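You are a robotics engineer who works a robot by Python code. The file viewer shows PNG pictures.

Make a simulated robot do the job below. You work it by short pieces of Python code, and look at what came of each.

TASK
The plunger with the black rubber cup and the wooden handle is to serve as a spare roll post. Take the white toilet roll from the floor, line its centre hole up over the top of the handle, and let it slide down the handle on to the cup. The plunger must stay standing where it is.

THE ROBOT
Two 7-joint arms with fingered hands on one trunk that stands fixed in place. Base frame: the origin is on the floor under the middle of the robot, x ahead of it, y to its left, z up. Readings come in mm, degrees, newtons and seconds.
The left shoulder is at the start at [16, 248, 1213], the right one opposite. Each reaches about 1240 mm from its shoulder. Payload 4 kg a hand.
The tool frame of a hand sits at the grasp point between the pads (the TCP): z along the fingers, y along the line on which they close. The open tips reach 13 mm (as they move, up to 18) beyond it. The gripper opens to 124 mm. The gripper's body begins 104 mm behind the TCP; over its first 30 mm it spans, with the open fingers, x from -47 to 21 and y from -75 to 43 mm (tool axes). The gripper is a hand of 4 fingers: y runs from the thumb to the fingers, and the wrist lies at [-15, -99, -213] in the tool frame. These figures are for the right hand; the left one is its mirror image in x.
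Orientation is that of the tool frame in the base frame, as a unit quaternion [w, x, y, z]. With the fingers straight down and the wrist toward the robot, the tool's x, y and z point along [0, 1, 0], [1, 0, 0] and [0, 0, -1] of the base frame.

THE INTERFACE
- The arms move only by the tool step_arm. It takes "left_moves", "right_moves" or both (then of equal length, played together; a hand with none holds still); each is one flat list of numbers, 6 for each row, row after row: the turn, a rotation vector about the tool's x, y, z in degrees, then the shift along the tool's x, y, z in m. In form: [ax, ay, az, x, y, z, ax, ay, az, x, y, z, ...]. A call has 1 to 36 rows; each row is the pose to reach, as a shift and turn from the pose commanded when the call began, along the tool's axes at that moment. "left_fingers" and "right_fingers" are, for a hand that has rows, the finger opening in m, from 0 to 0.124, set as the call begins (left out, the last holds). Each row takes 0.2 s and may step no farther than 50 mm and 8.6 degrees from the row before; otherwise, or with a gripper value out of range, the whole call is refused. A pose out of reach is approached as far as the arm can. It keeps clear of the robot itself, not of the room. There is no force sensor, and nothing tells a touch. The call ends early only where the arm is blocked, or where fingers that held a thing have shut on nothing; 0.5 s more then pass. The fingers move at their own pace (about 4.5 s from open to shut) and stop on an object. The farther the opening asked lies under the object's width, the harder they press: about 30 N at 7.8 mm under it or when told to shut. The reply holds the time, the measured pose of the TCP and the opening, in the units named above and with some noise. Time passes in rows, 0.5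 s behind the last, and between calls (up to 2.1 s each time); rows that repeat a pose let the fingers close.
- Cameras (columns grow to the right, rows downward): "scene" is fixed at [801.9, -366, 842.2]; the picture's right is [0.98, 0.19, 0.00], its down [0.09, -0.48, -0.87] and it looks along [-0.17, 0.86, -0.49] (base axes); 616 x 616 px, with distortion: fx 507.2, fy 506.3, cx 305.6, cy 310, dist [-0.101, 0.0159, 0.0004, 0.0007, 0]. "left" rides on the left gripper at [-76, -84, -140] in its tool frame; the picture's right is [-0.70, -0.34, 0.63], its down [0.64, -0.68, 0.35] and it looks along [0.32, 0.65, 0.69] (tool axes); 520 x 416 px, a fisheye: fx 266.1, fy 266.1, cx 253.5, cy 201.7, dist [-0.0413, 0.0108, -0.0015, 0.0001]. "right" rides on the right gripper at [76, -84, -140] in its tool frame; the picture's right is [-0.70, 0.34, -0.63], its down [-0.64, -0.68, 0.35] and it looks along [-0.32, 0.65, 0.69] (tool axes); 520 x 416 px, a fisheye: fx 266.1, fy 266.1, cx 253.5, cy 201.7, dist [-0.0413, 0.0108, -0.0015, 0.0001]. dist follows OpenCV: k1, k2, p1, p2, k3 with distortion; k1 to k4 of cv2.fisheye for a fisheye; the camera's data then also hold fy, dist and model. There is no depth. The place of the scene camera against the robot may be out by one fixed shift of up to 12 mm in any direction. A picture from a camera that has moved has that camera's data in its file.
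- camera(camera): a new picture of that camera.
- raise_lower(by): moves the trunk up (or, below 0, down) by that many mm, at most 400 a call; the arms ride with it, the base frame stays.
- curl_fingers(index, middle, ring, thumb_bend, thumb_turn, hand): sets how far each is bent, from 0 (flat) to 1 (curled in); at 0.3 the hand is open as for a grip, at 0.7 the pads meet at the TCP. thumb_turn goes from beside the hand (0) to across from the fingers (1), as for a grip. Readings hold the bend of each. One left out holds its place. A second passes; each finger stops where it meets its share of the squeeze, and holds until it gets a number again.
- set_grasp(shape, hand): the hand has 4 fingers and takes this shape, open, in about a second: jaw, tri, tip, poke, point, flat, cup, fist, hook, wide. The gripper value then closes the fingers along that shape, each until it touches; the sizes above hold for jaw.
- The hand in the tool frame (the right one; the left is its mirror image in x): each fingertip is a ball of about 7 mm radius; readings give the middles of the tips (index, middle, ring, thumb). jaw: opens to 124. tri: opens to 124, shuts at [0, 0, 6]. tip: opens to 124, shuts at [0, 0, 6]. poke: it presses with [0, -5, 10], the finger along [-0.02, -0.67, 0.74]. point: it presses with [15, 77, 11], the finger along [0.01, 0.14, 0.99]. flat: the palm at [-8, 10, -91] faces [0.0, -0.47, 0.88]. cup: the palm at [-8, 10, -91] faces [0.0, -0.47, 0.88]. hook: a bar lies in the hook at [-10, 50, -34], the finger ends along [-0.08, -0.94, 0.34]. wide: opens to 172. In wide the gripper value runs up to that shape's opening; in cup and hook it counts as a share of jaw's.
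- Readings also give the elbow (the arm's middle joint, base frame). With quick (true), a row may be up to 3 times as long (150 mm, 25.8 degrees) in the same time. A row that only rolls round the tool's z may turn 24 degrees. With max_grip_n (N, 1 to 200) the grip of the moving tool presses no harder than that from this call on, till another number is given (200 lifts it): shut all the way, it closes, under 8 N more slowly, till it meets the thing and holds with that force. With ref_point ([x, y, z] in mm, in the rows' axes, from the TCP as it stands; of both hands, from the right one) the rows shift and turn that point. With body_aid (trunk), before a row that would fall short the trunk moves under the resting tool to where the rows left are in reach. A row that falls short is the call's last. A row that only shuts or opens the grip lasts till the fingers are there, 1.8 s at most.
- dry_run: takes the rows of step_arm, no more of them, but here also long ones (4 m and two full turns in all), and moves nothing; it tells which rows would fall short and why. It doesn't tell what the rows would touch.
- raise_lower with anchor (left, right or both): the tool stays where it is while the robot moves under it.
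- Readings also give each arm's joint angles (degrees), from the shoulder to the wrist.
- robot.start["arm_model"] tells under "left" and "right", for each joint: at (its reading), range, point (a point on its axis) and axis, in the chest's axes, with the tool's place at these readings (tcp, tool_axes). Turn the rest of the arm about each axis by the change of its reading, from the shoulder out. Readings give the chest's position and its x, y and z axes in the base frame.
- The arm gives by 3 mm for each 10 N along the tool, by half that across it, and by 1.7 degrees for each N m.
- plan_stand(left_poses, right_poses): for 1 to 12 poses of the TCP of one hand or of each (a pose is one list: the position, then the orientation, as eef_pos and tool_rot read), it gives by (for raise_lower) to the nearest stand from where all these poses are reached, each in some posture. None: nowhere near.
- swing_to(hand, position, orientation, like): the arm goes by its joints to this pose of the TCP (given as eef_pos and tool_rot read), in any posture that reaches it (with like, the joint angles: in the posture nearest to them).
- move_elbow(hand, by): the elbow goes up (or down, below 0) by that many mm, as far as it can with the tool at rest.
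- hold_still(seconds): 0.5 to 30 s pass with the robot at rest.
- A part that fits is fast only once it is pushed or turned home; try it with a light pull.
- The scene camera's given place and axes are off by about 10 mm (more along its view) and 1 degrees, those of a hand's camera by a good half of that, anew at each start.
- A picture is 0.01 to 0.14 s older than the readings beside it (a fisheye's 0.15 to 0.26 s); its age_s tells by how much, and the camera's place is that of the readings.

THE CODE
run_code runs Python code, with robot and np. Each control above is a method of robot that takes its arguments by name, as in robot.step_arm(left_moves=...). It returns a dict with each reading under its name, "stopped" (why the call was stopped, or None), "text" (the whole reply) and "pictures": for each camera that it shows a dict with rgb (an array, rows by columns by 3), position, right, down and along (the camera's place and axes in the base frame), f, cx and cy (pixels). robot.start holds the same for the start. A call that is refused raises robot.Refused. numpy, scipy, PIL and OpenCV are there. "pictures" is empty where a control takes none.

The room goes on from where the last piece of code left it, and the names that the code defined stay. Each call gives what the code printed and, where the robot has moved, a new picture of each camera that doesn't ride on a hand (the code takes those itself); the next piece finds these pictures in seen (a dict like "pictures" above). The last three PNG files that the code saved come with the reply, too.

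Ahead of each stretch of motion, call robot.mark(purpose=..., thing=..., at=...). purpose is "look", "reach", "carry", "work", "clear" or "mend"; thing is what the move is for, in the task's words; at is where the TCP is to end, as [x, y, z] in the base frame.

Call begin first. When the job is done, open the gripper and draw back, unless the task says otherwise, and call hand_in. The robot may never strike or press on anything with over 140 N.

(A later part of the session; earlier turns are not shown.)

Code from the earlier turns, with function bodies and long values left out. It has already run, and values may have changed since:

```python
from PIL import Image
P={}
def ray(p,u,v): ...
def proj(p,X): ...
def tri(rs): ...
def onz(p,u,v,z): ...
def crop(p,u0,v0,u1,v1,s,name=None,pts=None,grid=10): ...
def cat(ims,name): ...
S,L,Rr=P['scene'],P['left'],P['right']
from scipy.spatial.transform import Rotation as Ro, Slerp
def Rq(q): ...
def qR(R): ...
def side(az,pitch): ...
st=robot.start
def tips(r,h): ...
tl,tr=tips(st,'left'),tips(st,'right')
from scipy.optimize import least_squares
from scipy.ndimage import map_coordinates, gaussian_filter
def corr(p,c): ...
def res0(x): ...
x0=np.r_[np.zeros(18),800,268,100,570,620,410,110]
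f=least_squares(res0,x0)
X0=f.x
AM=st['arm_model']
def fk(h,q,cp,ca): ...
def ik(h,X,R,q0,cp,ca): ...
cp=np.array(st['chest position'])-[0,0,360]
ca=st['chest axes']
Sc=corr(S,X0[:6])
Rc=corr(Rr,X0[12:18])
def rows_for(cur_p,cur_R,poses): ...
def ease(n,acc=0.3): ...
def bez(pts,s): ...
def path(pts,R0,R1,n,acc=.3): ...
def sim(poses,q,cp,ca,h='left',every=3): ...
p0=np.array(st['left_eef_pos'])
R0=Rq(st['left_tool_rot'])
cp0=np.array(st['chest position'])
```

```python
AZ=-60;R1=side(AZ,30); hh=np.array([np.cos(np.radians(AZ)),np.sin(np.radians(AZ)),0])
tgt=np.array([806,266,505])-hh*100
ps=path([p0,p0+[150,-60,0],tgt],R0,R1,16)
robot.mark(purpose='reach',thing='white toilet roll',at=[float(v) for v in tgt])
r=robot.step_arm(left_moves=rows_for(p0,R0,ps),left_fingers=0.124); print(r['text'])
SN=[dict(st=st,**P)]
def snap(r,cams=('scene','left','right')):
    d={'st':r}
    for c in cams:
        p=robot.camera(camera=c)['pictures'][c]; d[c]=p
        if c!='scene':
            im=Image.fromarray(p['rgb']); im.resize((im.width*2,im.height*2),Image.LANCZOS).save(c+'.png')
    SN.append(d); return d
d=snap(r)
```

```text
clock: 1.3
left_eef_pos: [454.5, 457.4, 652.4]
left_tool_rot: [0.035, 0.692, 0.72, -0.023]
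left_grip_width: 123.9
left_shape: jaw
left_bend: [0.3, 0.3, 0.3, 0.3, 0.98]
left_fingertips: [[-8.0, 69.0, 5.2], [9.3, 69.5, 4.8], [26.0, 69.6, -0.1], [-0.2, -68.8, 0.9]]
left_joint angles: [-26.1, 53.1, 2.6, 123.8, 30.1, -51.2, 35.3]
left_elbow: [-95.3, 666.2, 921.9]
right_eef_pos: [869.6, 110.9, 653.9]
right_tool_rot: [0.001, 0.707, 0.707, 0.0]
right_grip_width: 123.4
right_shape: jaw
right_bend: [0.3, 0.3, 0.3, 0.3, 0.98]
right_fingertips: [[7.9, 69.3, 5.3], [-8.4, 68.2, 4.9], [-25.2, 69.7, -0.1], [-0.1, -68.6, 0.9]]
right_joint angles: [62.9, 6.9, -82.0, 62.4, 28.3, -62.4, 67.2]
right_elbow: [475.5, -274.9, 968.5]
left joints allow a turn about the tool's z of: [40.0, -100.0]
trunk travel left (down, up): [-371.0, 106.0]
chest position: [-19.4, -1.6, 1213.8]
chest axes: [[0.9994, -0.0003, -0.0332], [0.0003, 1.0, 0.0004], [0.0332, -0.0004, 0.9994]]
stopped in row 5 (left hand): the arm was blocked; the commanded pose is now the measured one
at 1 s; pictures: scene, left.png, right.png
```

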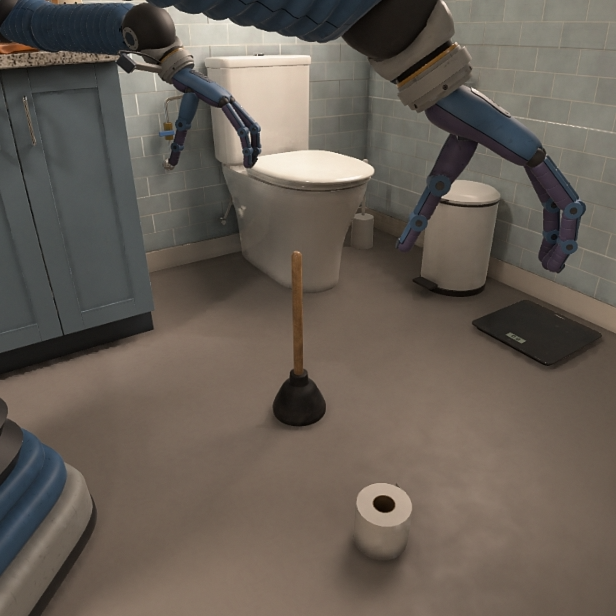

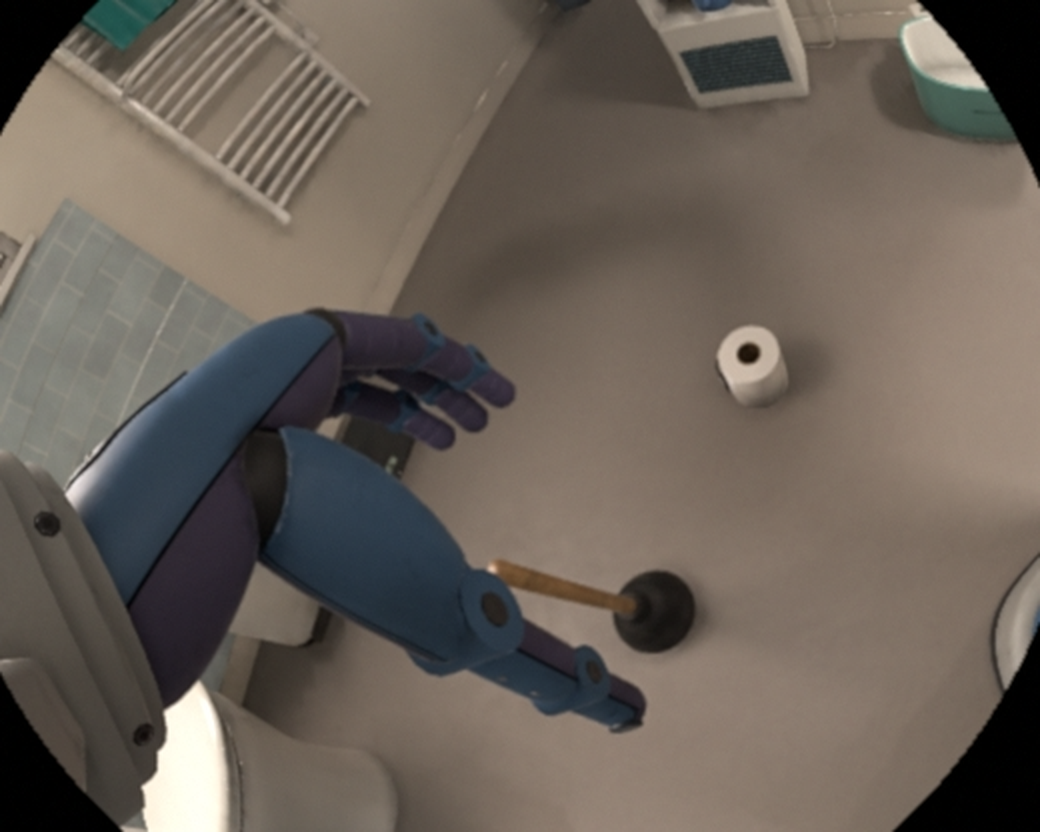

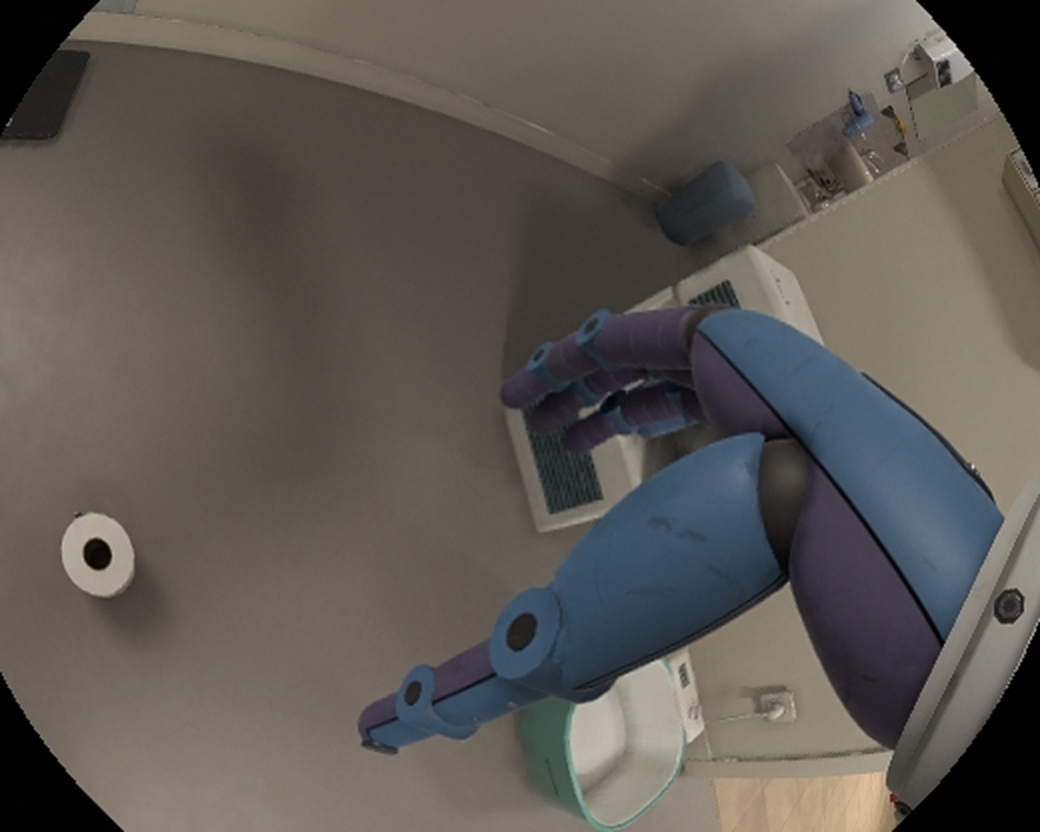

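```python
S1=d['scene']
df=np.abs(gaussian_filter(S1['rgb'].astype(float),(1,1,0))-gaussian_filter(S['rgb'].astype(float),(1,1,0))).max(2)
cat([crop(S,0,10,130,90,5),crop(S1,0,10,130,90,5),Image.fromarray(np.clip(df*6,0,255).astype('uint8')).convert('RGB')],'a.png')
# cabinet side plane through plinth corner
a=onz(Sc,153,329,0);b=onz(Sc,0,374,0);t=(a-b)/np.linalg.norm(a-b);n=np.array([t[1],-t[0],0]);print(t,n)
def onpl(p,uv,X,nn):
    o,dd=ray(p,*uv);return o+dd*((X-o)@nn)/(dd@nn)
for nm,uv in dict(doorbot=(153,309),doortop=(117,62),ctr=(122,59),ctrtop=(121,49)).items():
    X=onpl(Sc,uv,a,t);print(nm,X.round(),((X-a)@n).round())
for off in [20,50,80]:
    print(off,[onpl(Sc,uv,a+n*off,n).round() for uv in [(0,56),(90,50),(0,68),(90,62),(153,309),(0,352)]])
q=sim(ps[:6],st['left_joint angles'],cp0,ca,every=1)
```

```text
[0.706 0.708 0.   ] [ 0.708 -0.706  0.   ]
doorbot [ 48. 868.  95.] 45.0
doortop [ 63. 853. 803.] 67.0
ctr [100. 816. 810.] 119.0
ctrtop [102. 814. 833.] 122.0
20 [array([-154.,  702.,  833.]), array([ -6., 850., 834.]), array([-157.,  698.,  807.]), array([-10., 847., 806.]), array([ 34., 891.,  82.]), array([-285.,  570.,   80.])]
50 [array([-134.,  680.,  833.]), array([ 11., 824., 834.]), array([-137.,  676.,  808.]), array([  7., 821., 806.]), array([ 50., 864.,  97.]), array([-263.,  551.,   96.])]
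80 [array([-114.,  657.,  833.]), array([ 27., 799., 834.]), array([-117.,  654.,  808.]), array([ 24., 796., 807.]), array([ 66., 838., 113.]), array([-240.,  531.,  112.])]
0 [427. 468. 653.] [-30.  54.   4. 126.  28. -51.  34.] 0.0 elbow [-111.  671.  938.] cab 72
1 [441. 462. 652.] [-28.  53.   3. 124.  29. -51.  35.] 0.0 elbow [-103.  667.  928.] cab 80
2 [462. 454. 650.] [-25.  52.   2. 122.  31. -50.  35.] 0.0 elbow [-91. 659. 913.] cab 94
3 [488. 444. 646.] [-21.  50.   0. 120.  33. -49.  36.] 0.0 elbow [-76. 648. 893.] cab 113
4 [516. 434. 639.] [-17.  48.  -2. 116.  35. -47.  36.] 0.0 elbow [-60. 633. 871.] cab 135
5 [544. 423. 630.] [-14.  45.  -3. 113.  38. -45.  36.] 0.0 elbow [-44. 617. 851.] cab 158
at 1 s; pictures: a.png
```

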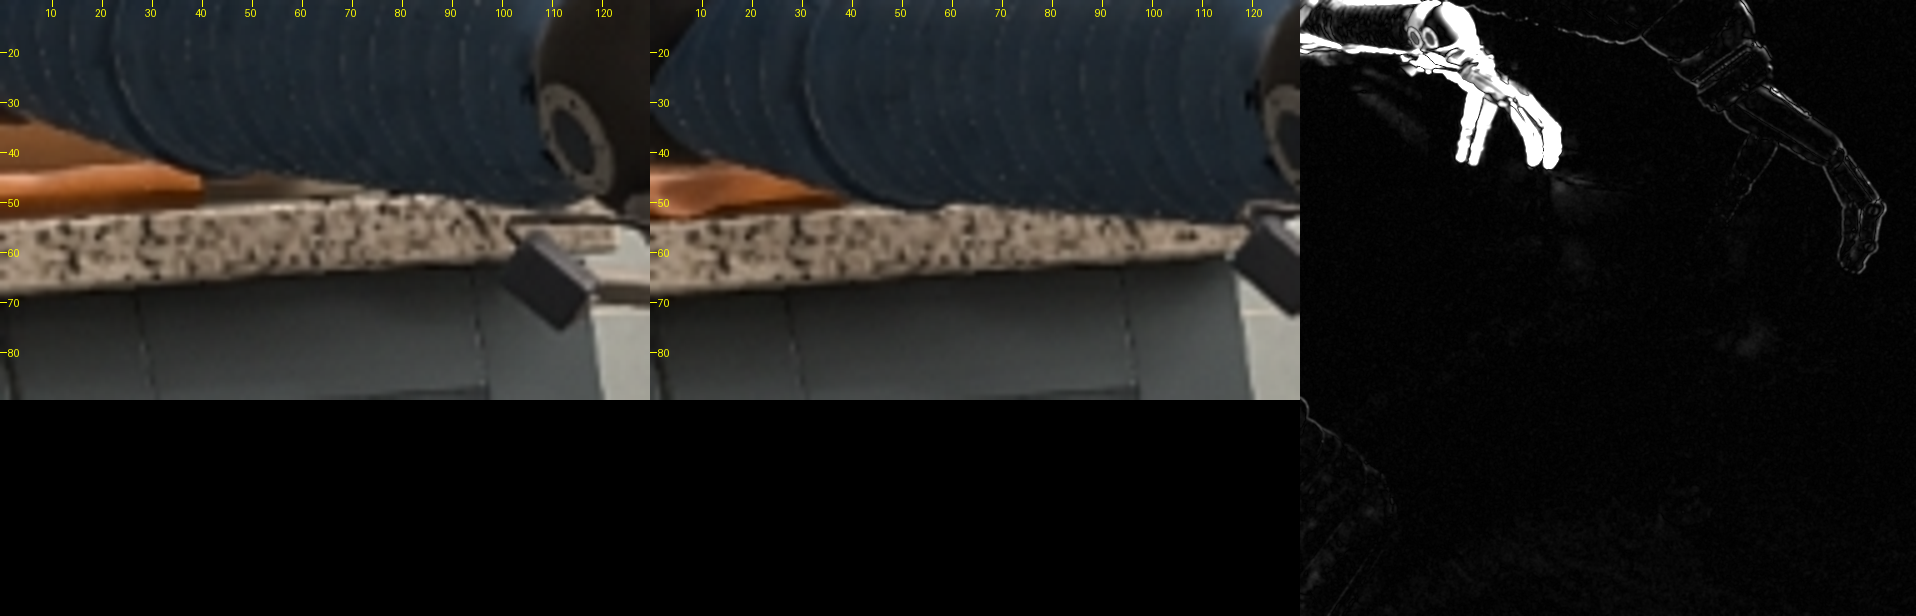

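```python
cur=r
qc=np.array(cur['left_joint angles']);cpc=np.array(cur['chest position']);cac=cur['chest axes']
pc,Rcur,ptsc=fk('left',qc,cpc,cac);print(pc,ptsc[3],cur['left_elbow'])
cabA,cabN=a.copy(),n.copy()
def cab(X): return (np.array(X)-cabA)@cabN
for k in range(3):
    dv=np.eye(3)[k]*30
    q,e=ik('left',pc+dv,Rcur,qc,cpc,cac);E=fk('left',q,cpc,cac)[2][3];print('shift',k,(E-ptsc[3]).round(1),cab(E)-cab(ptsc[3]))
for k in range(3):
    q,e=ik('left',pc,Ro.from_rotvec(np.eye(3)[k]*.1).as_matrix()@Rcur,qc,cpc,cac);E=fk('left',q,cpc,cac)[2][3];print('rot',k,(E-ptsc[3]).round(1),cab(E)-cab(ptsc[3]))
def ikz(X,R,q0,cp,ca,ez,h='left'):
    lo,hi=np.array(AM[h]['range']).T
    def e(q):
        p,Q,pts=fk(h,q,cp,ca); return np.r_[p-X,np.degrees(Ro.from_matrix(Q.T@R).as_rotvec())*5,(pts[3][2]-ez)*.3,(q-q0)*.005]
    return least_squares(e,q0,bounds=(lo,hi)).x
q1=np.array([10,26,-12,71,85,-18,8.])
for ez in [760,800,850,900,950]:
    q1=ikz(tgt,R1,q1,cpc,cac,ez);print(ez,q1.round())
    print([(round(cab(E)),round(E[2])) for E in [fk('left',qc+(q1-qc)*s,cpc,cac)[2][3] for s in np.linspace(0,1,11)]])
```

```text
[451.611 454.856 658.583] [-95.912 660.039 925.231] [-95.3, 666.2, 921.9]
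shift 0 [ 27.8  -2.1 -12.2] 21.13759513098701
shift 1 [-3.8 12.1 19.9] -11.233635400705111
shift 2 [ 2.2  9.8 13.7] -5.319766677347417
rot 0 [  4.2  -7.3 -11.7] 8.129827545778667
rot 1 [25.6 10.8  7. ] 10.520799923140316
rot 2 [ -7.8 -18.9 -22.6] 7.820609089733026
760 [ 10.  27. -14.  70.  90. -17.   5.]
[(91, 925), (109, 901), (130, 878), (154, 856), (180, 835), (208, 816), (238, 800), (270, 786), (304, 774), (340, 766), (376, 760)]
800 [ 14.  36. -30.  70. 113.  -8.  -4.]
[(91, 925), (109, 905), (130, 886), (152, 868), (176, 852), (202, 838), (229, 825), (258, 815), (287, 808), (318, 802), (350, 800)]
850 [ 19.  40. -41.  70. 164.  -3. -48.]
[(91, 925), (110, 907), (131, 890), (153, 875), (177, 861), (203, 850), (229, 841), (257, 835), (285, 831), (314, 829), (343, 830)]
900 [ 20.  42. -44.  70. 164.  -3. -45.]
[(91, 925), (110, 907), (132, 891), (154, 877), (178, 864), (203, 854), (230, 846), (257, 840), (285, 838), (313, 837), (342, 840)]
950 [ 22.  43. -47.  71. 164.  -2. -43.]
[(91, 925), (111, 908), (132, 892), (155, 878), (179, 867), (205, 858), (231, 851), (258, 847), (285, 845), (313, 847), (341, 851)]
at 1 s; pictures: none, as the robot has not moved
```

```python
def path2(pts,R0,R1,n,acc=.25,r0=0,r1=1):
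    s=ease(n,acc); sl=Slerp([0,1],Ro.from_matrix([R0,R1])); u=np.clip((s-r0)/(r1-r0),0,1); u=.5*u+.5*u*u*(3-2*u)
    return list(zip(bez(pts,s),sl(np.clip(u,0,1)).as_matrix()))
def steps(p0,R0,ps):
    a=[(p0,R0)]+ps
    return max(np.linalg.norm(a[i+1][0]-a[i][0]) for i in range(len(ps))),max(np.degrees(Ro.from_matrix(a[i][1].T@a[i+1][1]).magnitude()) for i in range(len(ps)))
def sim2(cur,ps,every=1):
    q=np.array(cur['left_joint angles']);cp=np.array(cur['chest position']);ca=cur['chest axes']
    p,Q,pts=fk('left',q,cp,ca);dp=p-np.array(cur['left_eef_pos']);dR=Q@Rq(cur['left_tool_rot']).T;dE=np.array(cur['left_elbow'])-pts[3]
    for i,(X,R) in enumerate(ps):
        q,e=ik('left',X+dp,dR@R,q,cp,ca);pts=fk('left',q,cp,ca)[2];E=pts[3]+dE
        if i%every==0 or i==len(ps)-1: print(i,X.round(),q.round(),round(e,1),'E',E.round(),'cab',round(cab(E)),'dist',round(np.hypot(max(0,cab(E)-100),max(0,E[2]-833))),'W',pts[5].round())
p0=np.array(cur['left_eef_pos']);R0=Rq(cur['left_tool_rot'])
ps=path2([p0,[540,460,780],[756,440,850],tgt],R0,R1,22,r0=.3)
print(steps(p0,R0,ps));sim2(cur,ps)
print(robot.dry_run(left_moves=rows_for(p0,R0,ps))['text'])
```

```text
(np.float64(29.716554276179167), np.float64(6.054397744006508))
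0 [457. 457. 656.] [-26.  53.   3. 124.  30. -52.  35.] 0.0 E [-93. 667. 923.] cab 88 dist 90 W [350. 482. 872.]
1 [464. 458. 666.] [-25.  54.   3. 124.  31. -53.  36.] 0.0 E [-85. 671. 925.] cab 91 dist 92 W [358. 483. 882.]
2 [477. 458. 681.] [-23.  55.   2. 124.  33. -54.  36.] 0.0 E [-72. 675. 927.] cab 97 dist 94 W [370. 482. 897.]
3 [494. 457. 699.] [-19.  56.   1. 124.  34. -56.  36.] 0.0 E [-53. 680. 929.] cab 107 dist 96 W [387. 482. 915.]
4 [516. 456. 717.] [-15.  56.  -0. 123.  36. -58.  36.] 0.0 E [-30. 682. 928.] cab 121 dist 97 W [409. 481. 933.]
5 [541. 454. 733.] [-10.  56.  -2. 122.  38. -61.  35.] 0.0 E [ -4. 682. 924.] cab 140 dist 99 W [434. 479. 949.]
6 [567. 451. 746.] [ -4.  56.  -5. 120.  39. -63.  34.] 0.0 E [ 23. 678. 917.] cab 163 dist 105 W [460. 476. 962.]
7 [595. 447. 755.] [  1.  54.  -7. 118.  40. -64.  34.] 0.0 E [ 48. 669. 906.] cab 186 dist 113 W [487. 476. 969.]
8 [624. 442. 757.] [  4.  52.  -8. 115.  41. -63.  34.] 0.0 E [ 68. 655. 891.] cab 210 dist 124 W [512. 479. 968.]
9 [653. 435. 752.] [  7.  49.  -9. 111.  42. -62.  34.] 0.0 E [ 85. 639. 874.] cab 234 dist 140 W [535. 483. 958.]
10 [679. 427. 740.] [  9.  46.  -9. 107.  43. -59.  34.] 0.0 E [ 98. 620. 856.] cab 256 dist 158 W [554. 486. 939.]
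11 [700. 418. 722.] [  9.  43.  -9. 104.  43. -56.  35.] 0.0 E [105. 599. 837.] cab 276 dist 176 W [569. 488. 911.]
12 [717. 409. 699.] [  9.  40.  -8. 100.  44. -51.  35.] 0.0 E [107. 578. 819.] cab 293 dist 193 W [578. 490. 878.]
13 [730. 400. 673.] [  9.  37.  -7.  96.  46. -47.  35.] 0.0 E [107. 556. 801.] cab 307 dist 207 W [582. 491. 841.]
14 [739. 392. 647.] [  9.  34.  -7.  93.  49. -42.  34.] 0.0 E [105. 536. 786.] cab 321 dist 221 W [584. 490. 801.]
15 [746. 383. 619.] [  8.  31.  -7.  89.  52. -37.  32.] 0.0 E [103. 517. 774.] cab 333 dist 233 W [583. 488. 761.]
16 [751. 375. 591.] [  8.  29.  -7.  85.  57. -32.  29.] 0.0 E [102. 500. 764.] cab 344 dist 244 W [581. 484. 720.]
17 [754. 368. 564.] [  8.  27.  -7.  81.  63. -27.  25.] 0.0 E [103. 486. 756.] cab 355 dist 255 W [578. 480. 681.]
18 [755. 361. 540.] [  8.  26.  -8.  77.  70. -24.  19.] 0.0 E [106. 472. 750.] cab 366 dist 266 W [575. 475. 649.]
19 [756. 357. 521.] [  8.  24.  -7.  74.  77. -23.  12.] 0.0 E [108. 459. 744.] cab 377 dist 277 W [573. 470. 625.]
20 [756. 354. 509.] [  9.  23.  -7.  72.  80. -22.   8.] 0.0 E [110. 450. 741.] cab 385 dist 285 W [572. 468. 610.]
21 [756. 353. 505.] [  9.  23.  -6.  71.  82. -22.   6.] 0.0 E [111. 446. 739.] cab 388 dist 288 W [571. 467. 605.]
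every row is in reach
left fingertips at the last pose, as now bent (base frame): [[819.0, 380.0, 511.0], [814.0, 387.0, 496.0], [809.0, 399.0, 484.0], [695.0, 317.0, 506.0]]
at 1 s; pictures: scene
```

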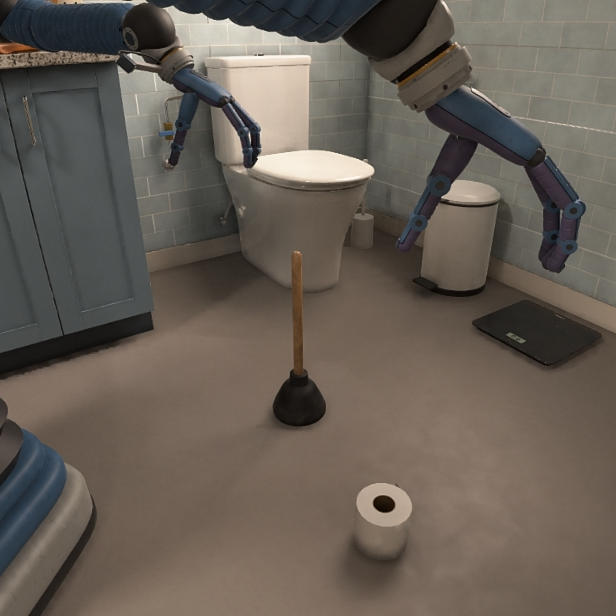

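```python
ps=path2([p0,[515,460,800],[756,440,870],tgt],R0,R1,22,r0=.32)
print(steps(p0,R0,ps));sim2(cur,ps,3)
robot.mark(purpose='reach',thing='white toilet roll',at=[float(v) for v in tgt])
r=robot.step_arm(left_moves=rows_for(p0,R0,ps)); print(r['text']); cur=r
d=snap(r)
```

```text
(np.float64(30.974594404519138), np.float64(6.221736693972885))
0 [456. 457. 657.] [-26.  53.   3. 124.  30. -52.  35.] 0.0 E [-93. 668. 923.] cab 87 dist 90 W [350. 482. 872.]
3 [487. 457. 707.] [-21.  56.   3. 125.  35. -56.  36.] 0.0 E [-58. 683. 935.] cab 101 dist 102 W [381. 482. 922.]
6 [560. 451. 761.] [ -5.  57.  -4. 122.  39. -64.  35.] 0.0 E [ 20. 684. 927.] cab 155 dist 109 W [453. 476. 977.]
9 [649. 434. 766.] [  8.  50.  -9. 113.  42. -64.  34.] 0.0 E [ 88. 645. 882.] cab 232 dist 140 W [533. 478. 973.]
12 [714. 408. 708.] [ 10.  40.  -8. 101.  44. -53.  35.] 0.0 E [109. 583. 823.] cab 290 dist 190 W [577. 487. 889.]
15 [745. 383. 624.] [  8.  32.  -7.  89.  51. -37.  33.] 0.0 E [103. 519. 776.] cab 331 dist 231 W [583. 487. 767.]
18 [755. 361. 541.] [  8.  26.  -8.  77.  70. -24.  19.] 0.0 E [106. 474. 751.] cab 365 dist 265 W [575. 474. 651.]
21 [756. 353. 505.] [  9.  23.  -7.  71.  82. -22.   7.] 0.0 E [111. 447. 740.] cab 388 dist 288 W [571. 467. 605.]
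clock: 6.8
left_eef_pos: [753.7, 352.0, 505.7]
left_tool_rot: [0.434, 0.433, 0.75, -0.25]
left_grip_width: 123.9
left_shape: jaw
left_bend: [0.3, 0.3, 0.3, 0.3, 0.98]
left_fingertips: [[-8.0, 69.0, 5.2], [9.3, 69.5, 4.8], [26.0, 69.6, -0.1], [-0.2, -68.8, 0.9]]
left_joint angles: [8.7, 24.6, -9.5, 72.1, 82.8, -19.9, 8.2]
left_elbow: [110.6, 460.5, 747.4]
right_eef_pos: [868.9, 112.4, 653.7]
right_tool_rot: [0.001, 0.707, 0.707, 0.0]
right_grip_width: 123.4
right_shape: jaw
right_bend: [0.3, 0.3, 0.3, 0.3, 0.98]
right_fingertips: [[7.9, 69.3, 5.3], [-8.4, 68.2, 4.9], [-25.2, 69.7, -0.1], [-0.1, -68.6, 0.9]]
right_joint angles: [62.9, 7.1, -81.9, 62.8, 28.3, -62.4, 67.2]
right_elbow: [474.7, -277.2, 966.9]
left joints allow a turn about the tool's z of: [0.0, 0.0]
trunk travel left (down, up): [-371.0, 106.0]
chest position: [-18.7, 3.4, 1212.1]
chest axes: [[0.9994, -0.0001, -0.0337], [0.0, 1.0, -0.0025], [0.0337, 0.0025, 0.9994]]
at 7 s; pictures: scene, left.png, right.png
```

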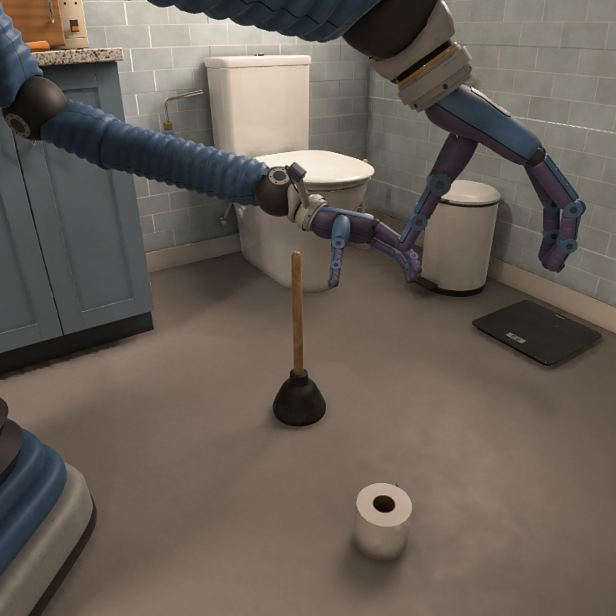

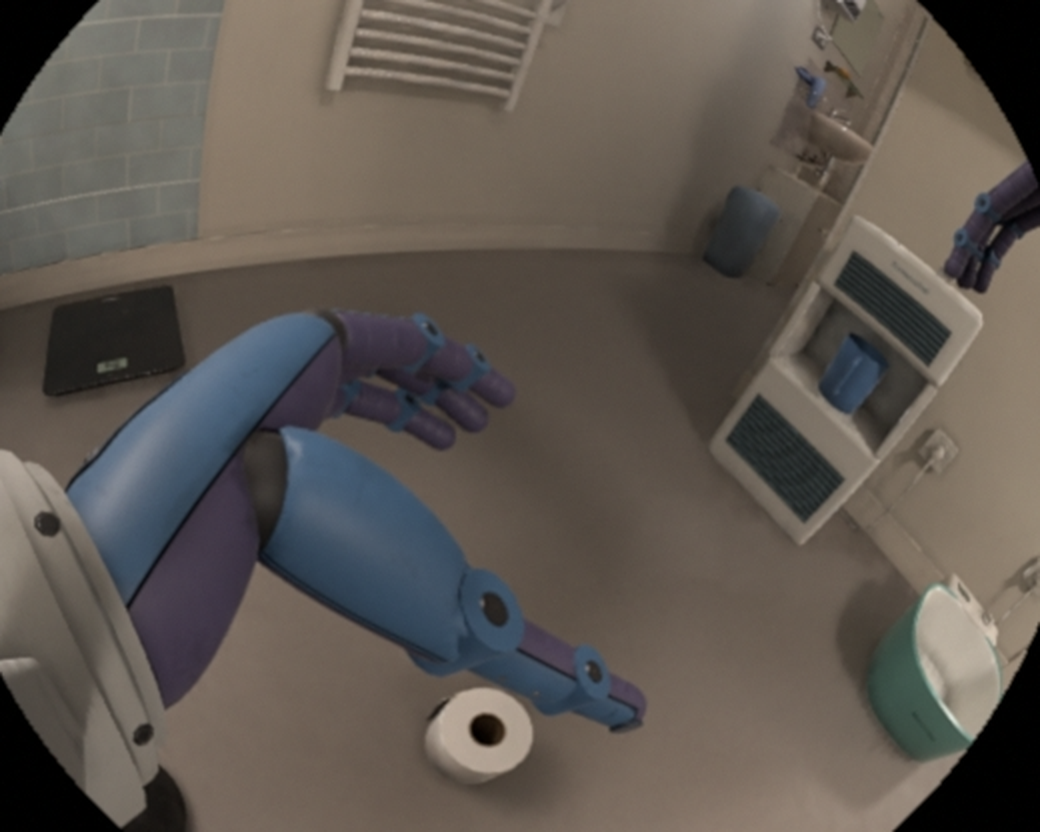

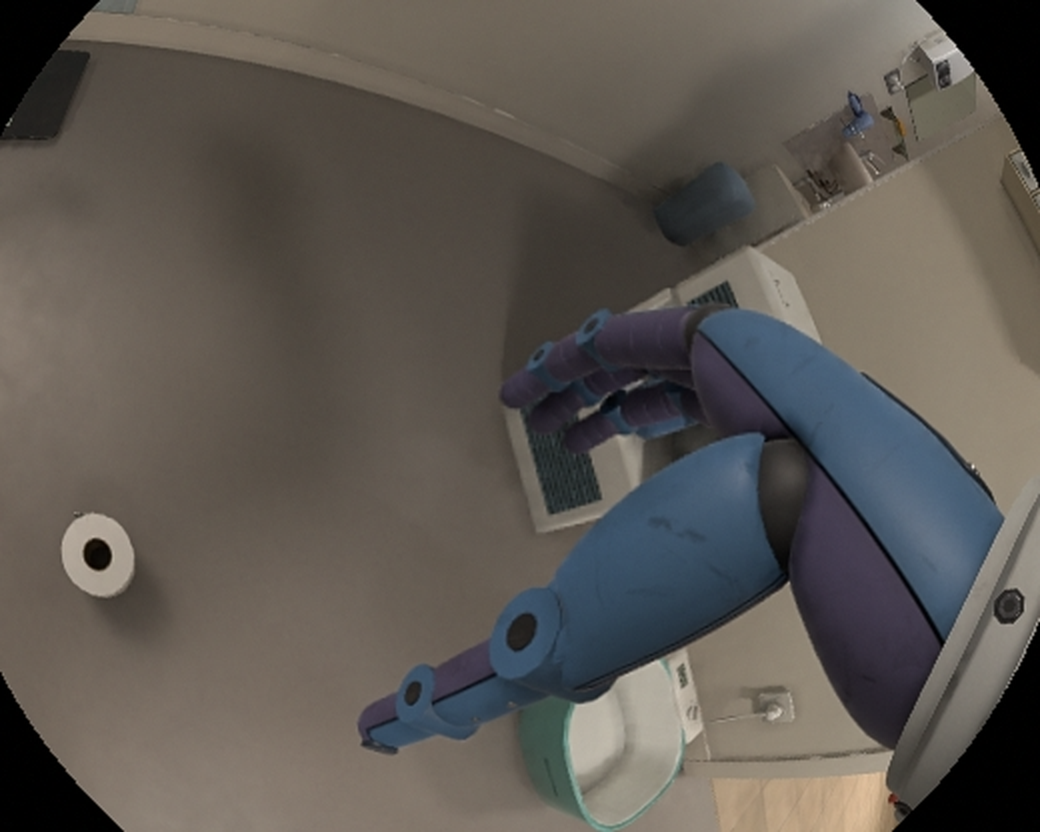

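```python
robot.mark(purpose='reach',thing='white toilet roll',at=[754.,352.,148.])
r=robot.raise_lower(by=-358,anchor='right'); print(r['text']); cur=r
d=snap(r)
```

```text
clock: 12.8
left_eef_pos: [753.7, 351.1, 149.8]
left_tool_rot: [0.432, 0.433, 0.75, -0.252]
left_grip_width: 123.9
left_shape: jaw
left_bend: [0.3, 0.3, 0.3, 0.3, 0.98]
left_fingertips: [[-8.0, 69.0, 5.2], [9.3, 69.5, 4.8], [26.0, 69.6, -0.1], [-0.2, -68.8, 0.9]]
left_joint angles: [23.7, 25.6, -2.6, 89.5, 68.4, -23.0, 23.3]
left_elbow: [100.5, 469.6, 340.8]
right_eef_pos: [867.9, 110.8, 655.4]
right_tool_rot: [0.002, 0.707, 0.707, 0.0]
right_grip_width: 123.4
right_shape: jaw
right_bend: [0.3, 0.3, 0.3, 0.3, 0.98]
right_fingertips: [[7.9, 69.3, 5.3], [-8.4, 68.2, 4.9], [-25.2, 69.7, -0.1], [-0.1, -68.6, 0.9]]
right_joint angles: [104.2, 12.0, -63.5, 92.8, 39.0, -99.4, 63.8]
right_elbow: [609.2, -326.2, 694.9]
trunk travel left (down, up): [-13.0, 464.0]
chest position: [78.0, 1.9, 830.2]
chest axes: [[0.8704, -0.0011, -0.4923], [0.0, 1.0, -0.0023], [0.4923, 0.002, 0.8704]]
at 13 s; pictures: scene, left.png, right.png
```

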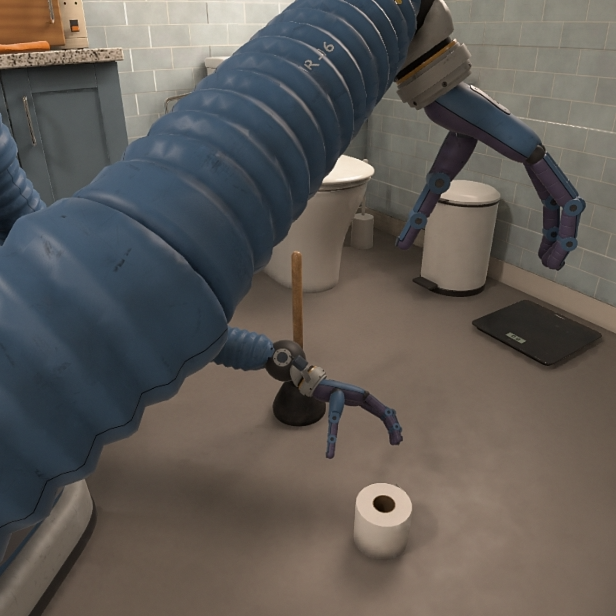

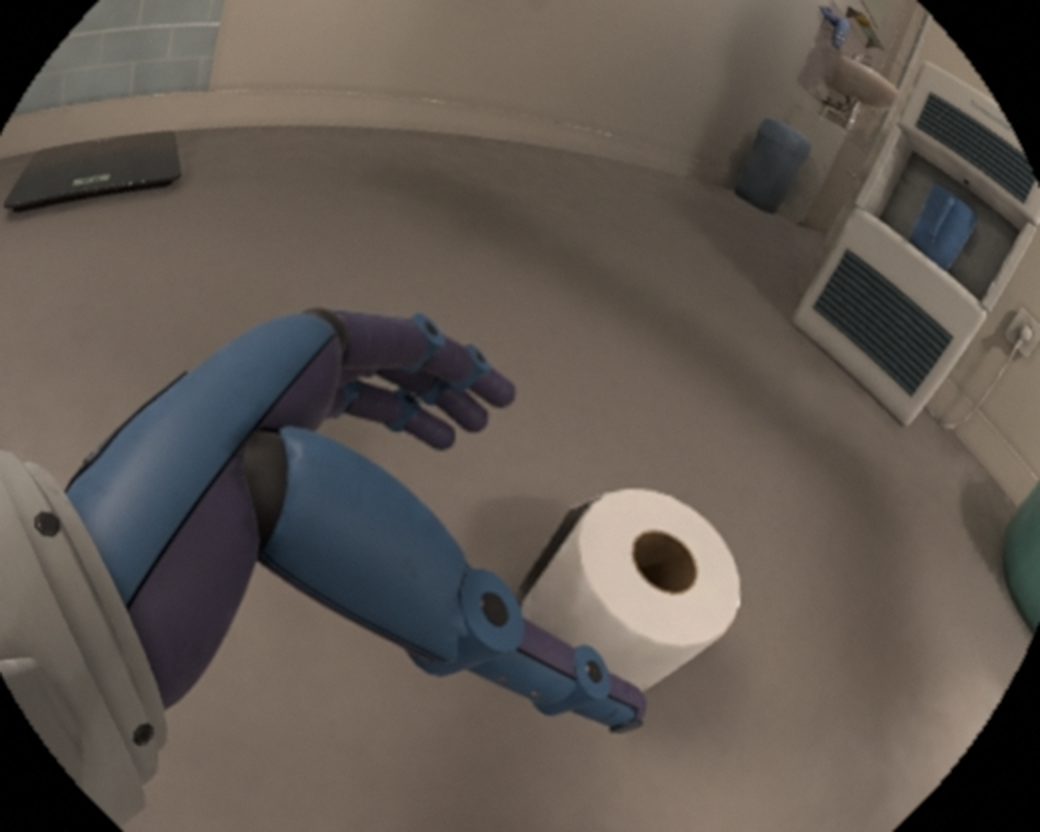

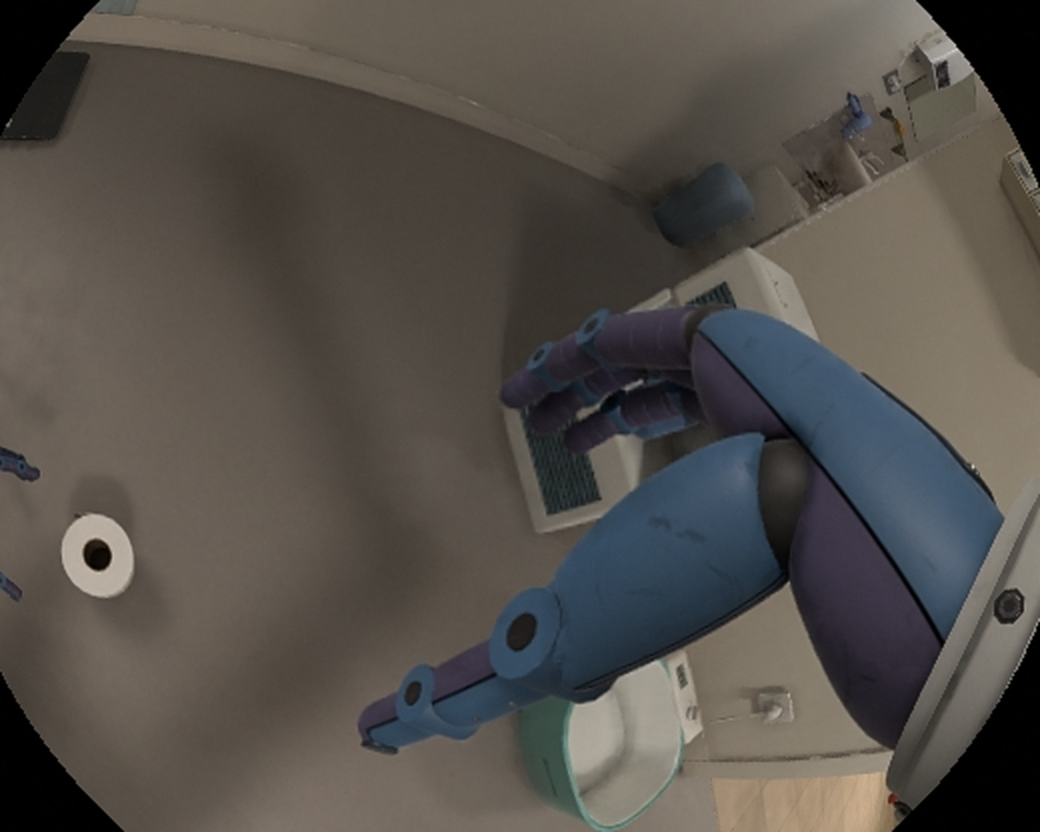

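```python
def gray(p): return gaussian_filter(p['rgb'].astype(float).mean(2),.6)
def basis(ax):
    ax=np.array(ax,float)/np.linalg.norm(ax); e=np.cross([0,1,0],ax); e/=np.linalg.norm(e); return e,np.cross(ax,e),ax
def circ(C,rad,ax=(0,0,1),n=48):
    e1,e2,_=basis(ax); t=np.linspace(0,2*np.pi,n,endpoint=False)[:,None]; return np.array(C)+rad*(np.cos(t)*e1+np.sin(t)*e2)
def edges(p,uv,sign,w=4,thr=6,g=None):
    g=gray(p) if g is None else g; tg=np.roll(uv,-1,0)-np.roll(uv,1,0); nr=np.stack([tg[:,1],-tg[:,0]],1); nr/=np.linalg.norm(nr,axis=1)[:,None]
    if ((uv-uv.mean(0))*nr).sum()<0: nr=-nr
    s=np.arange(-w,w+.01,.1);o=[]
    for a,b in zip(uv,nr):
        q=a+s[:,None]*b; v=map_coordinates(g,[q[:,1],q[:,0]],order=3); dv=np.gradient(v,.1)*sign; i=dv.argmax()
        if dv[i]>thr and 0<i<len(s)-1:o.append(q[i])
    return np.array(o)
CI={'scene':slice(0,6),'left':slice(6,12),'right':slice(12,18)}
RE=[];ims=[]
for k,c,uv in [(0,'scene',(383.4,503.4)),(0,'left',(374.2,154)),(0,'right',(48.5,277)),(1,'left',(374,176.5)),(2,'left',(243,364.5)),(3,'left',(332,280.5)),(3,'right',(48,277))]:
    p=corr(SN[k][c],X0[CI[c]]); C=onz(p,*uv,96); print(k,c,C)
    ei=edges(p,proj(p,circ(C,20,n=24)),1,3); eo=edges(p,proj(p,circ(C,50,n=32)),-1,3)
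    RE.append((k,c,ei,eo)); w=45 if (k,c)==(3,'left') else 32
    ims.append(crop(p,int(uv[0])-w,int(uv[1])-w,int(uv[0])+w,int(uv[1])+w,4,pts=np.r_[ei,eo]))
cat(ims,'a.png')
cat([crop(SN[2]['scene'],320,235,430,300,7,pts=proj(Sc,tips(SN[2]['st'],'left'))),crop(SN[3]['scene'],315,400,415,465,7,pts=proj(Sc,tips(SN[3]['st'],'left'))),crop(SN[3]['right'],0,215,40,310,7,pts=proj(corr(SN[3]['right'],X0[12:18]),tips(SN[3]['st'],'left')))],'b.png')
p=corr(SN[1]['left'],X0[6:12])
crop(p,235,270,360,335,8,'c.png',pts=proj(p,np.r_[[X0[21:24],[X0[21],X0[22],X0[24]]],circ([X0[21],X0[22],4],66)]))
```

```text
0 scene [805.914 265.424  96.   ]
0 left [804.853 266.011  96.   ]
0 right [805.894 265.464  96.   ]
1 left [804.706 269.416  96.   ]
2 left [807.132 268.096  96.   ]
3 left [805.697 268.343  96.   ]
3 right [806.389 266.297  96.   ]
at 13 s; pictures: a.png, b.png, c.png
```

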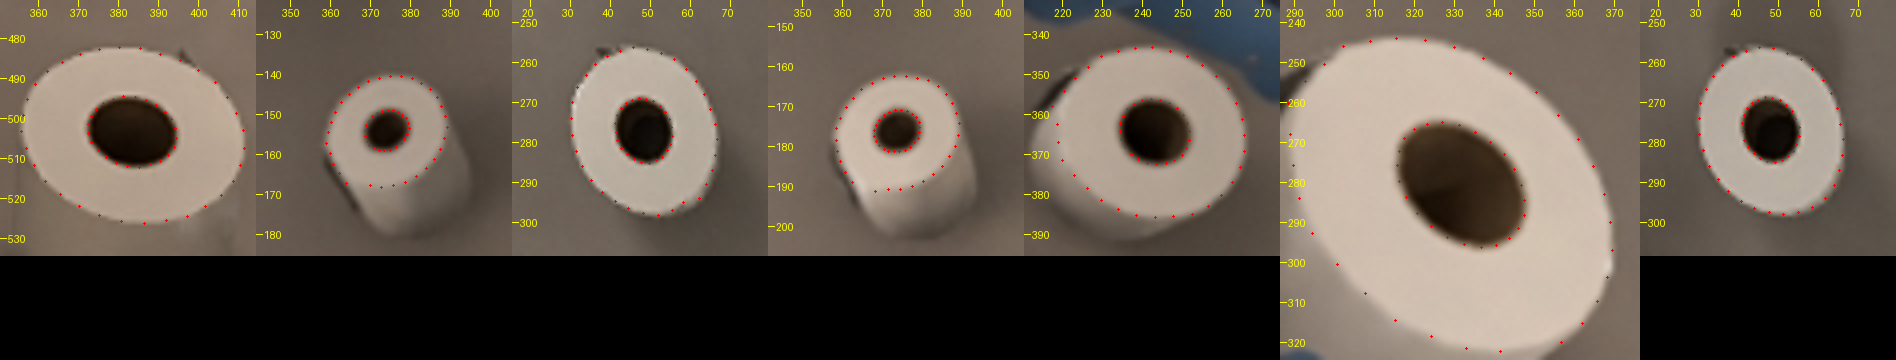

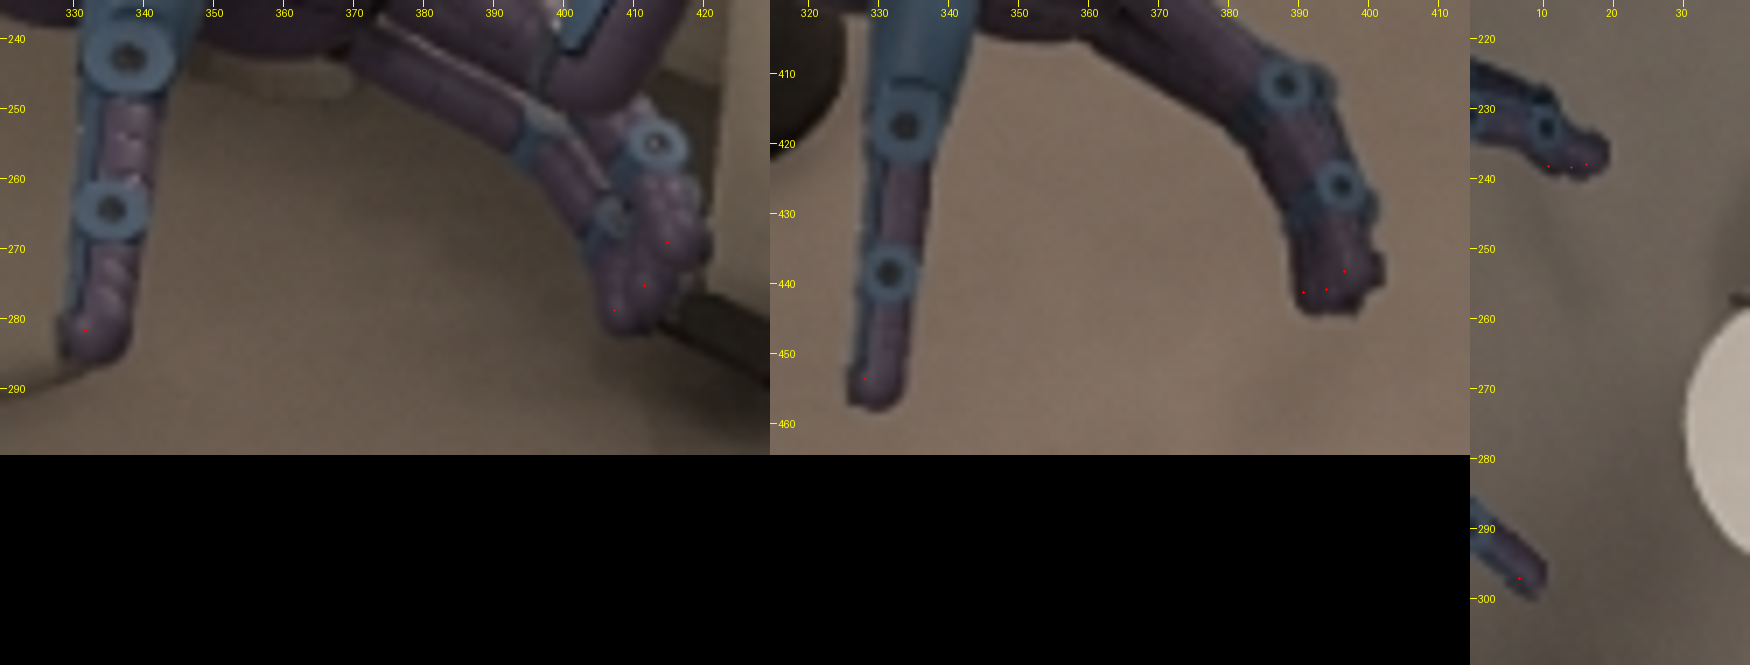

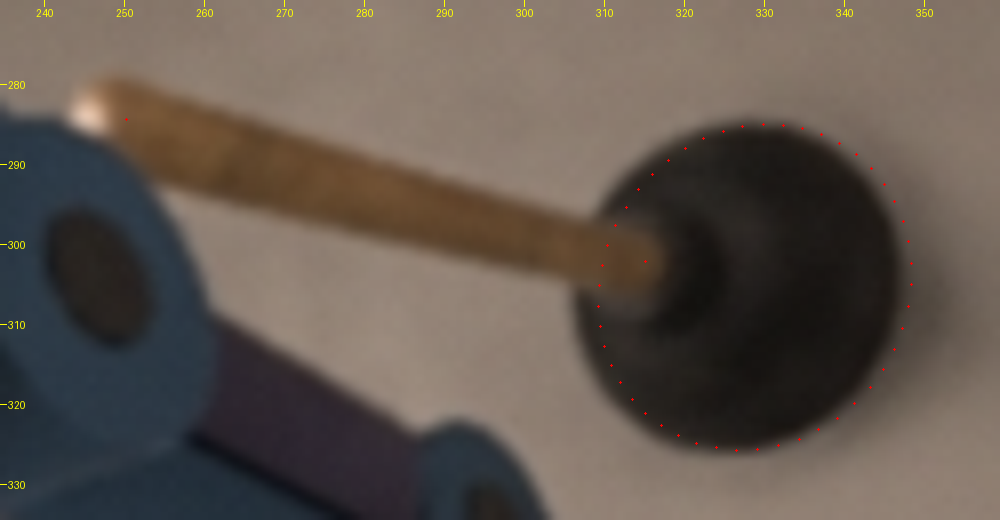

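```python
pr=np.array(st['right_eef_pos']);RR=Rq(st['right_tool_rot'])
def tl_pt(uv,x): return RR.T@(onpl(Sc,uv,pr+RR[:,0]*x,RR[:,0])-pr)
for nm,uv,x in [('ttip',(404.3,244.5),0),('tdip',(418,222.5),-9),('tpip',(440,185.5),-10),('tbase',(462,137),0),('rtip',(553,264),-25),('rdip',(568.8,246.3),-34),('rpip',(573,210),-37),('rmcp',(536,157),-38),('idip',(553,236),1),('ipip',(552,205),1)]:
    print(nm,tl_pt(uv,x).round(1))
def side3(az,pitch,roll):
    h=np.array([np.cos(np.radians(az)),np.sin(np.radians(az)),0]); return Ro.from_rotvec(h*np.radians(roll)).as_matrix()@side(az,pitch)
th=np.array([[0,-68.8,.9],[0,-58.5,-22],[0,-42,-57]]); th=np.r_[np.linspace(th[0],th[1],10),np.linspace(th[1],th[2],15)]
ft=np.array(cur['left_fingertips'])[:3]
for pitch,roll in [(30,0),(28,10),(25,10)]:
    R=side3(0,pitch,roll)
    for c in [(-4,5),(-6,6),(-6,7)]:
        T=th@R.T;F=ft@R.T;dT=np.linalg.norm(T[:,:2]-c,axis=1);i=dT.argmin()
        print(pitch,roll,c,'thumb',(dT[i]-58).round(1),T[i].round(),'fing',(np.linalg.norm(F[:,:2]-c,axis=1)-57).round(1),F.round().tolist(),'wrist',(R@[15,-99,-213]).round(),'cam',(R@[-76,-84,-140]).round())
```

```text
ttip [ -0.  -68.9   1.4]
tdip [ -9.  -57.6 -25.5]
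tpip [-10.  -40.8 -62.9]
tbase [   0.   -25.4 -105.9]
rtip [-25.   69.4  -0.2]
rdip [-34.   76.8 -21.9]
rpip [-37.   72.3 -56. ]
rmcp [-38.   33.4 -99. ]
idip [  1.   71.1 -18.5]
ipip [  1.   64.2 -48.5]
30 0 (-4, 5) thumb 5.0 [-34. -50.  20.] fing [8.2 7.6 8.2] [[9.0, 69.0, 4.0], [-0.0, 70.0, -10.0], [-13.0, 70.0, -22.0]] wrist [-192.  -99.   94.] cam [-83. -84. 136.]
30 0 (-6, 6) thumb 4.9 [-36. -49.  21.] fing [7.6 6.7 7. ] [[9.0, 69.0, 4.0], [-0.0, 70.0, -10.0], [-13.0, 70.0, -22.0]] wrist [-192.  -99.   94.] cam [-83. -84. 136.]
30 0 (-6, 7) thumb 5.8 [-36. -49.  21.] fing [6.7 5.7 6. ] [[9.0, 69.0, 4.0], [-0.0, 70.0, -10.0], [-13.0, 70.0, -22.0]] wrist [-192.  -99.   94.] cam [-83. -84. 136.]
28 10 (-4, 5) thumb 7.2 [-30. -55.   7.] fing [ 6.4  8.4 11. ] [[8.0, 67.0, 17.0], [-0.0, 70.0, 2.0], [-12.0, 73.0, -10.0]] wrist [-195. -113.   68.] cam [ -88. -106.  116.]
28 10 (-6, 6) thumb 7.4 [-33. -54.   8.] fing [5.8 7.5 9.8] [[8.0, 67.0, 17.0], [-0.0, 70.0, 2.0], [-12.0, 73.0, -10.0]] wrist [-195. -113.   68.] cam [ -88. -106.  116.]
28 10 (-6, 7) thumb 8.3 [-33. -54.   8.] fing [4.8 6.5 8.8] [[8.0, 67.0, 17.0], [-0.0, 70.0, 2.0], [-12.0, 73.0, -10.0]] wrist [-195. -113.   68.] cam [ -88. -106.  116.]
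25 10 (-4, 5) thumb 7.3 [-29. -55.   4.] fing [ 6.2  8.4 11. ] [[8.0, 67.0, 17.0], [0.0, 70.0, 2.0], [-11.0, 73.0, -11.0]] wrist [-199. -111.   58.] cam [ -95. -105.  112.]
25 10 (-6, 6) thumb 7.4 [-31. -54.   5.] fing [5.7 7.6 9.8] [[8.0, 67.0, 17.0], [0.0, 70.0, 2.0], [-11.0, 73.0, -11.0]] wrist [-199. -111.   58.] cam [ -95. -105.  112.]
25 10 (-6, 7) thumb 8.3 [-31. -54.   5.] fing [4.7 6.6 8.8] [[8.0, 67.0, 17.0], [0.0, 70.0, 2.0], [-11.0, 73.0, -11.0]] wrist [-199. -111.   58.] cam [ -95. -105.  112.]
at 13 s; pictures: none, as the robot has not moved
```

```python
ROLL=np.array([805.5,268,96.]); yy=np.array([-hh[1],hh[0],0])
Rg=side3(AZ,30,7); pg=ROLL+6*hh-5.5*yy; pg[2]=52
def pose(r): return np.array(r['left_eef_pos']),Rq(r['left_tool_rot'])
p0,R0=pose(cur)
ps=path2([p0,pg-hh*55+[0,0,20],pg],R0,Rg,9,acc=.4,r1=.7)
print(pg,steps(p0,R0,ps));sim2(cur,ps,2)
dr=robot.dry_run(left_moves=rows_for(p0,R0,ps));print(dr['text'])
if 'every row is in reach' in dr:
    robot.mark(purpose='reach',thing='white toilet roll',at=[float(v) for v in pg])
    r=robot.step_arm(left_moves=rows_for(p0,R0,ps)); print(r['text']); cur=r
    d=snap(r)
    cat([crop(d['scene'],320,440,450,580,6),crop(d['right'],0,220,100,330,7)],'right.png')
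```

```text
[803.737 260.054  52.   ] (np.float64(22.742321742124517), np.float64(1.9871303438258119))
0 [755. 349. 146.] [ 24.  25.  -3.  89.  69. -22.  22.] 0.0 E [102. 468. 340.] cab 367 dist 267 W [575. 464. 246.]
2 [764. 332. 118.] [ 25.  24.  -6.  85.  75. -18.  14.] 0.0 E [114. 457. 335.] cab 383 dist 283 W [581. 445. 215.]
4 [779. 305.  84.] [ 28.  19.  -5.  79.  87. -16.  -6.] 0.0 E [131. 416. 319.] cab 424 dist 324 W [590. 415. 174.]
6 [795. 275.  60.] [ 30.  14.  -4.  74.  92. -17. -17.] 0.0 E [152. 374. 308.] cab 468 dist 368 W [606. 384. 148.]
8 [804. 260.  52.] [ 31.  13.  -4.  72.  93. -16. -19.] 0.0 E [162. 360. 306.] cab 485 dist 385 W [614. 369. 140.]
every row is in reach
left fingertips at the last pose, as now bent (base frame): [[868.0, 288.0, 64.0], [865.0, 297.0, 49.0], [861.0, 309.0, 37.0], [746.0, 227.0, 42.0]]
clock: 14.9
left_eef_pos: [803.4, 262.6, 50.8]
left_tool_rot: [0.46, 0.456, 0.735, -0.202]
left_grip_width: 123.9
left_shape: jaw
left_bend: [0.3, 0.3, 0.3, 0.3, 0.98]
left_fingertips: [[-8.0, 69.0, 5.2], [9.3, 69.5, 4.8], [26.0, 69.6, -0.1], [-0.2, -68.8, 0.9]]
left_joint angles: [31.1, 13.9, -5.5, 72.2, 95.4, -15.1, -20.4]
left_elbow: [162.3, 371.4, 310.6]
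right_eef_pos: [868.2, 111.2, 654.1]
right_tool_rot: [0.001, 0.707, 0.707, 0.0]
right_grip_width: 123.4
right_shape: jaw
right_bend: [0.3, 0.3, 0.3, 0.3, 0.98]
right_fingertips: [[7.9, 69.3, 5.3], [-8.4, 68.2, 4.9], [-25.2, 69.7, -0.1], [-0.1, -68.6, 0.9]]
right_joint angles: [104.1, 11.9, -63.6, 92.8, 39.0, -99.4, 63.8]
right_elbow: [609.5, -323.3, 695.6]
left joints allow a turn about the tool's z of: [0.0, 0.0]
trunk travel left (down, up): [-13.0, 464.0]
chest position: [77.1, 1.3, 829.7]
chest axes: [[0.8701, -0.0007, -0.4929], [-0.0001, 1.0, -0.0015], [0.4929, 0.0014, 0.8701]]
at 15 s; pictures: scene, left.png, right.png
```

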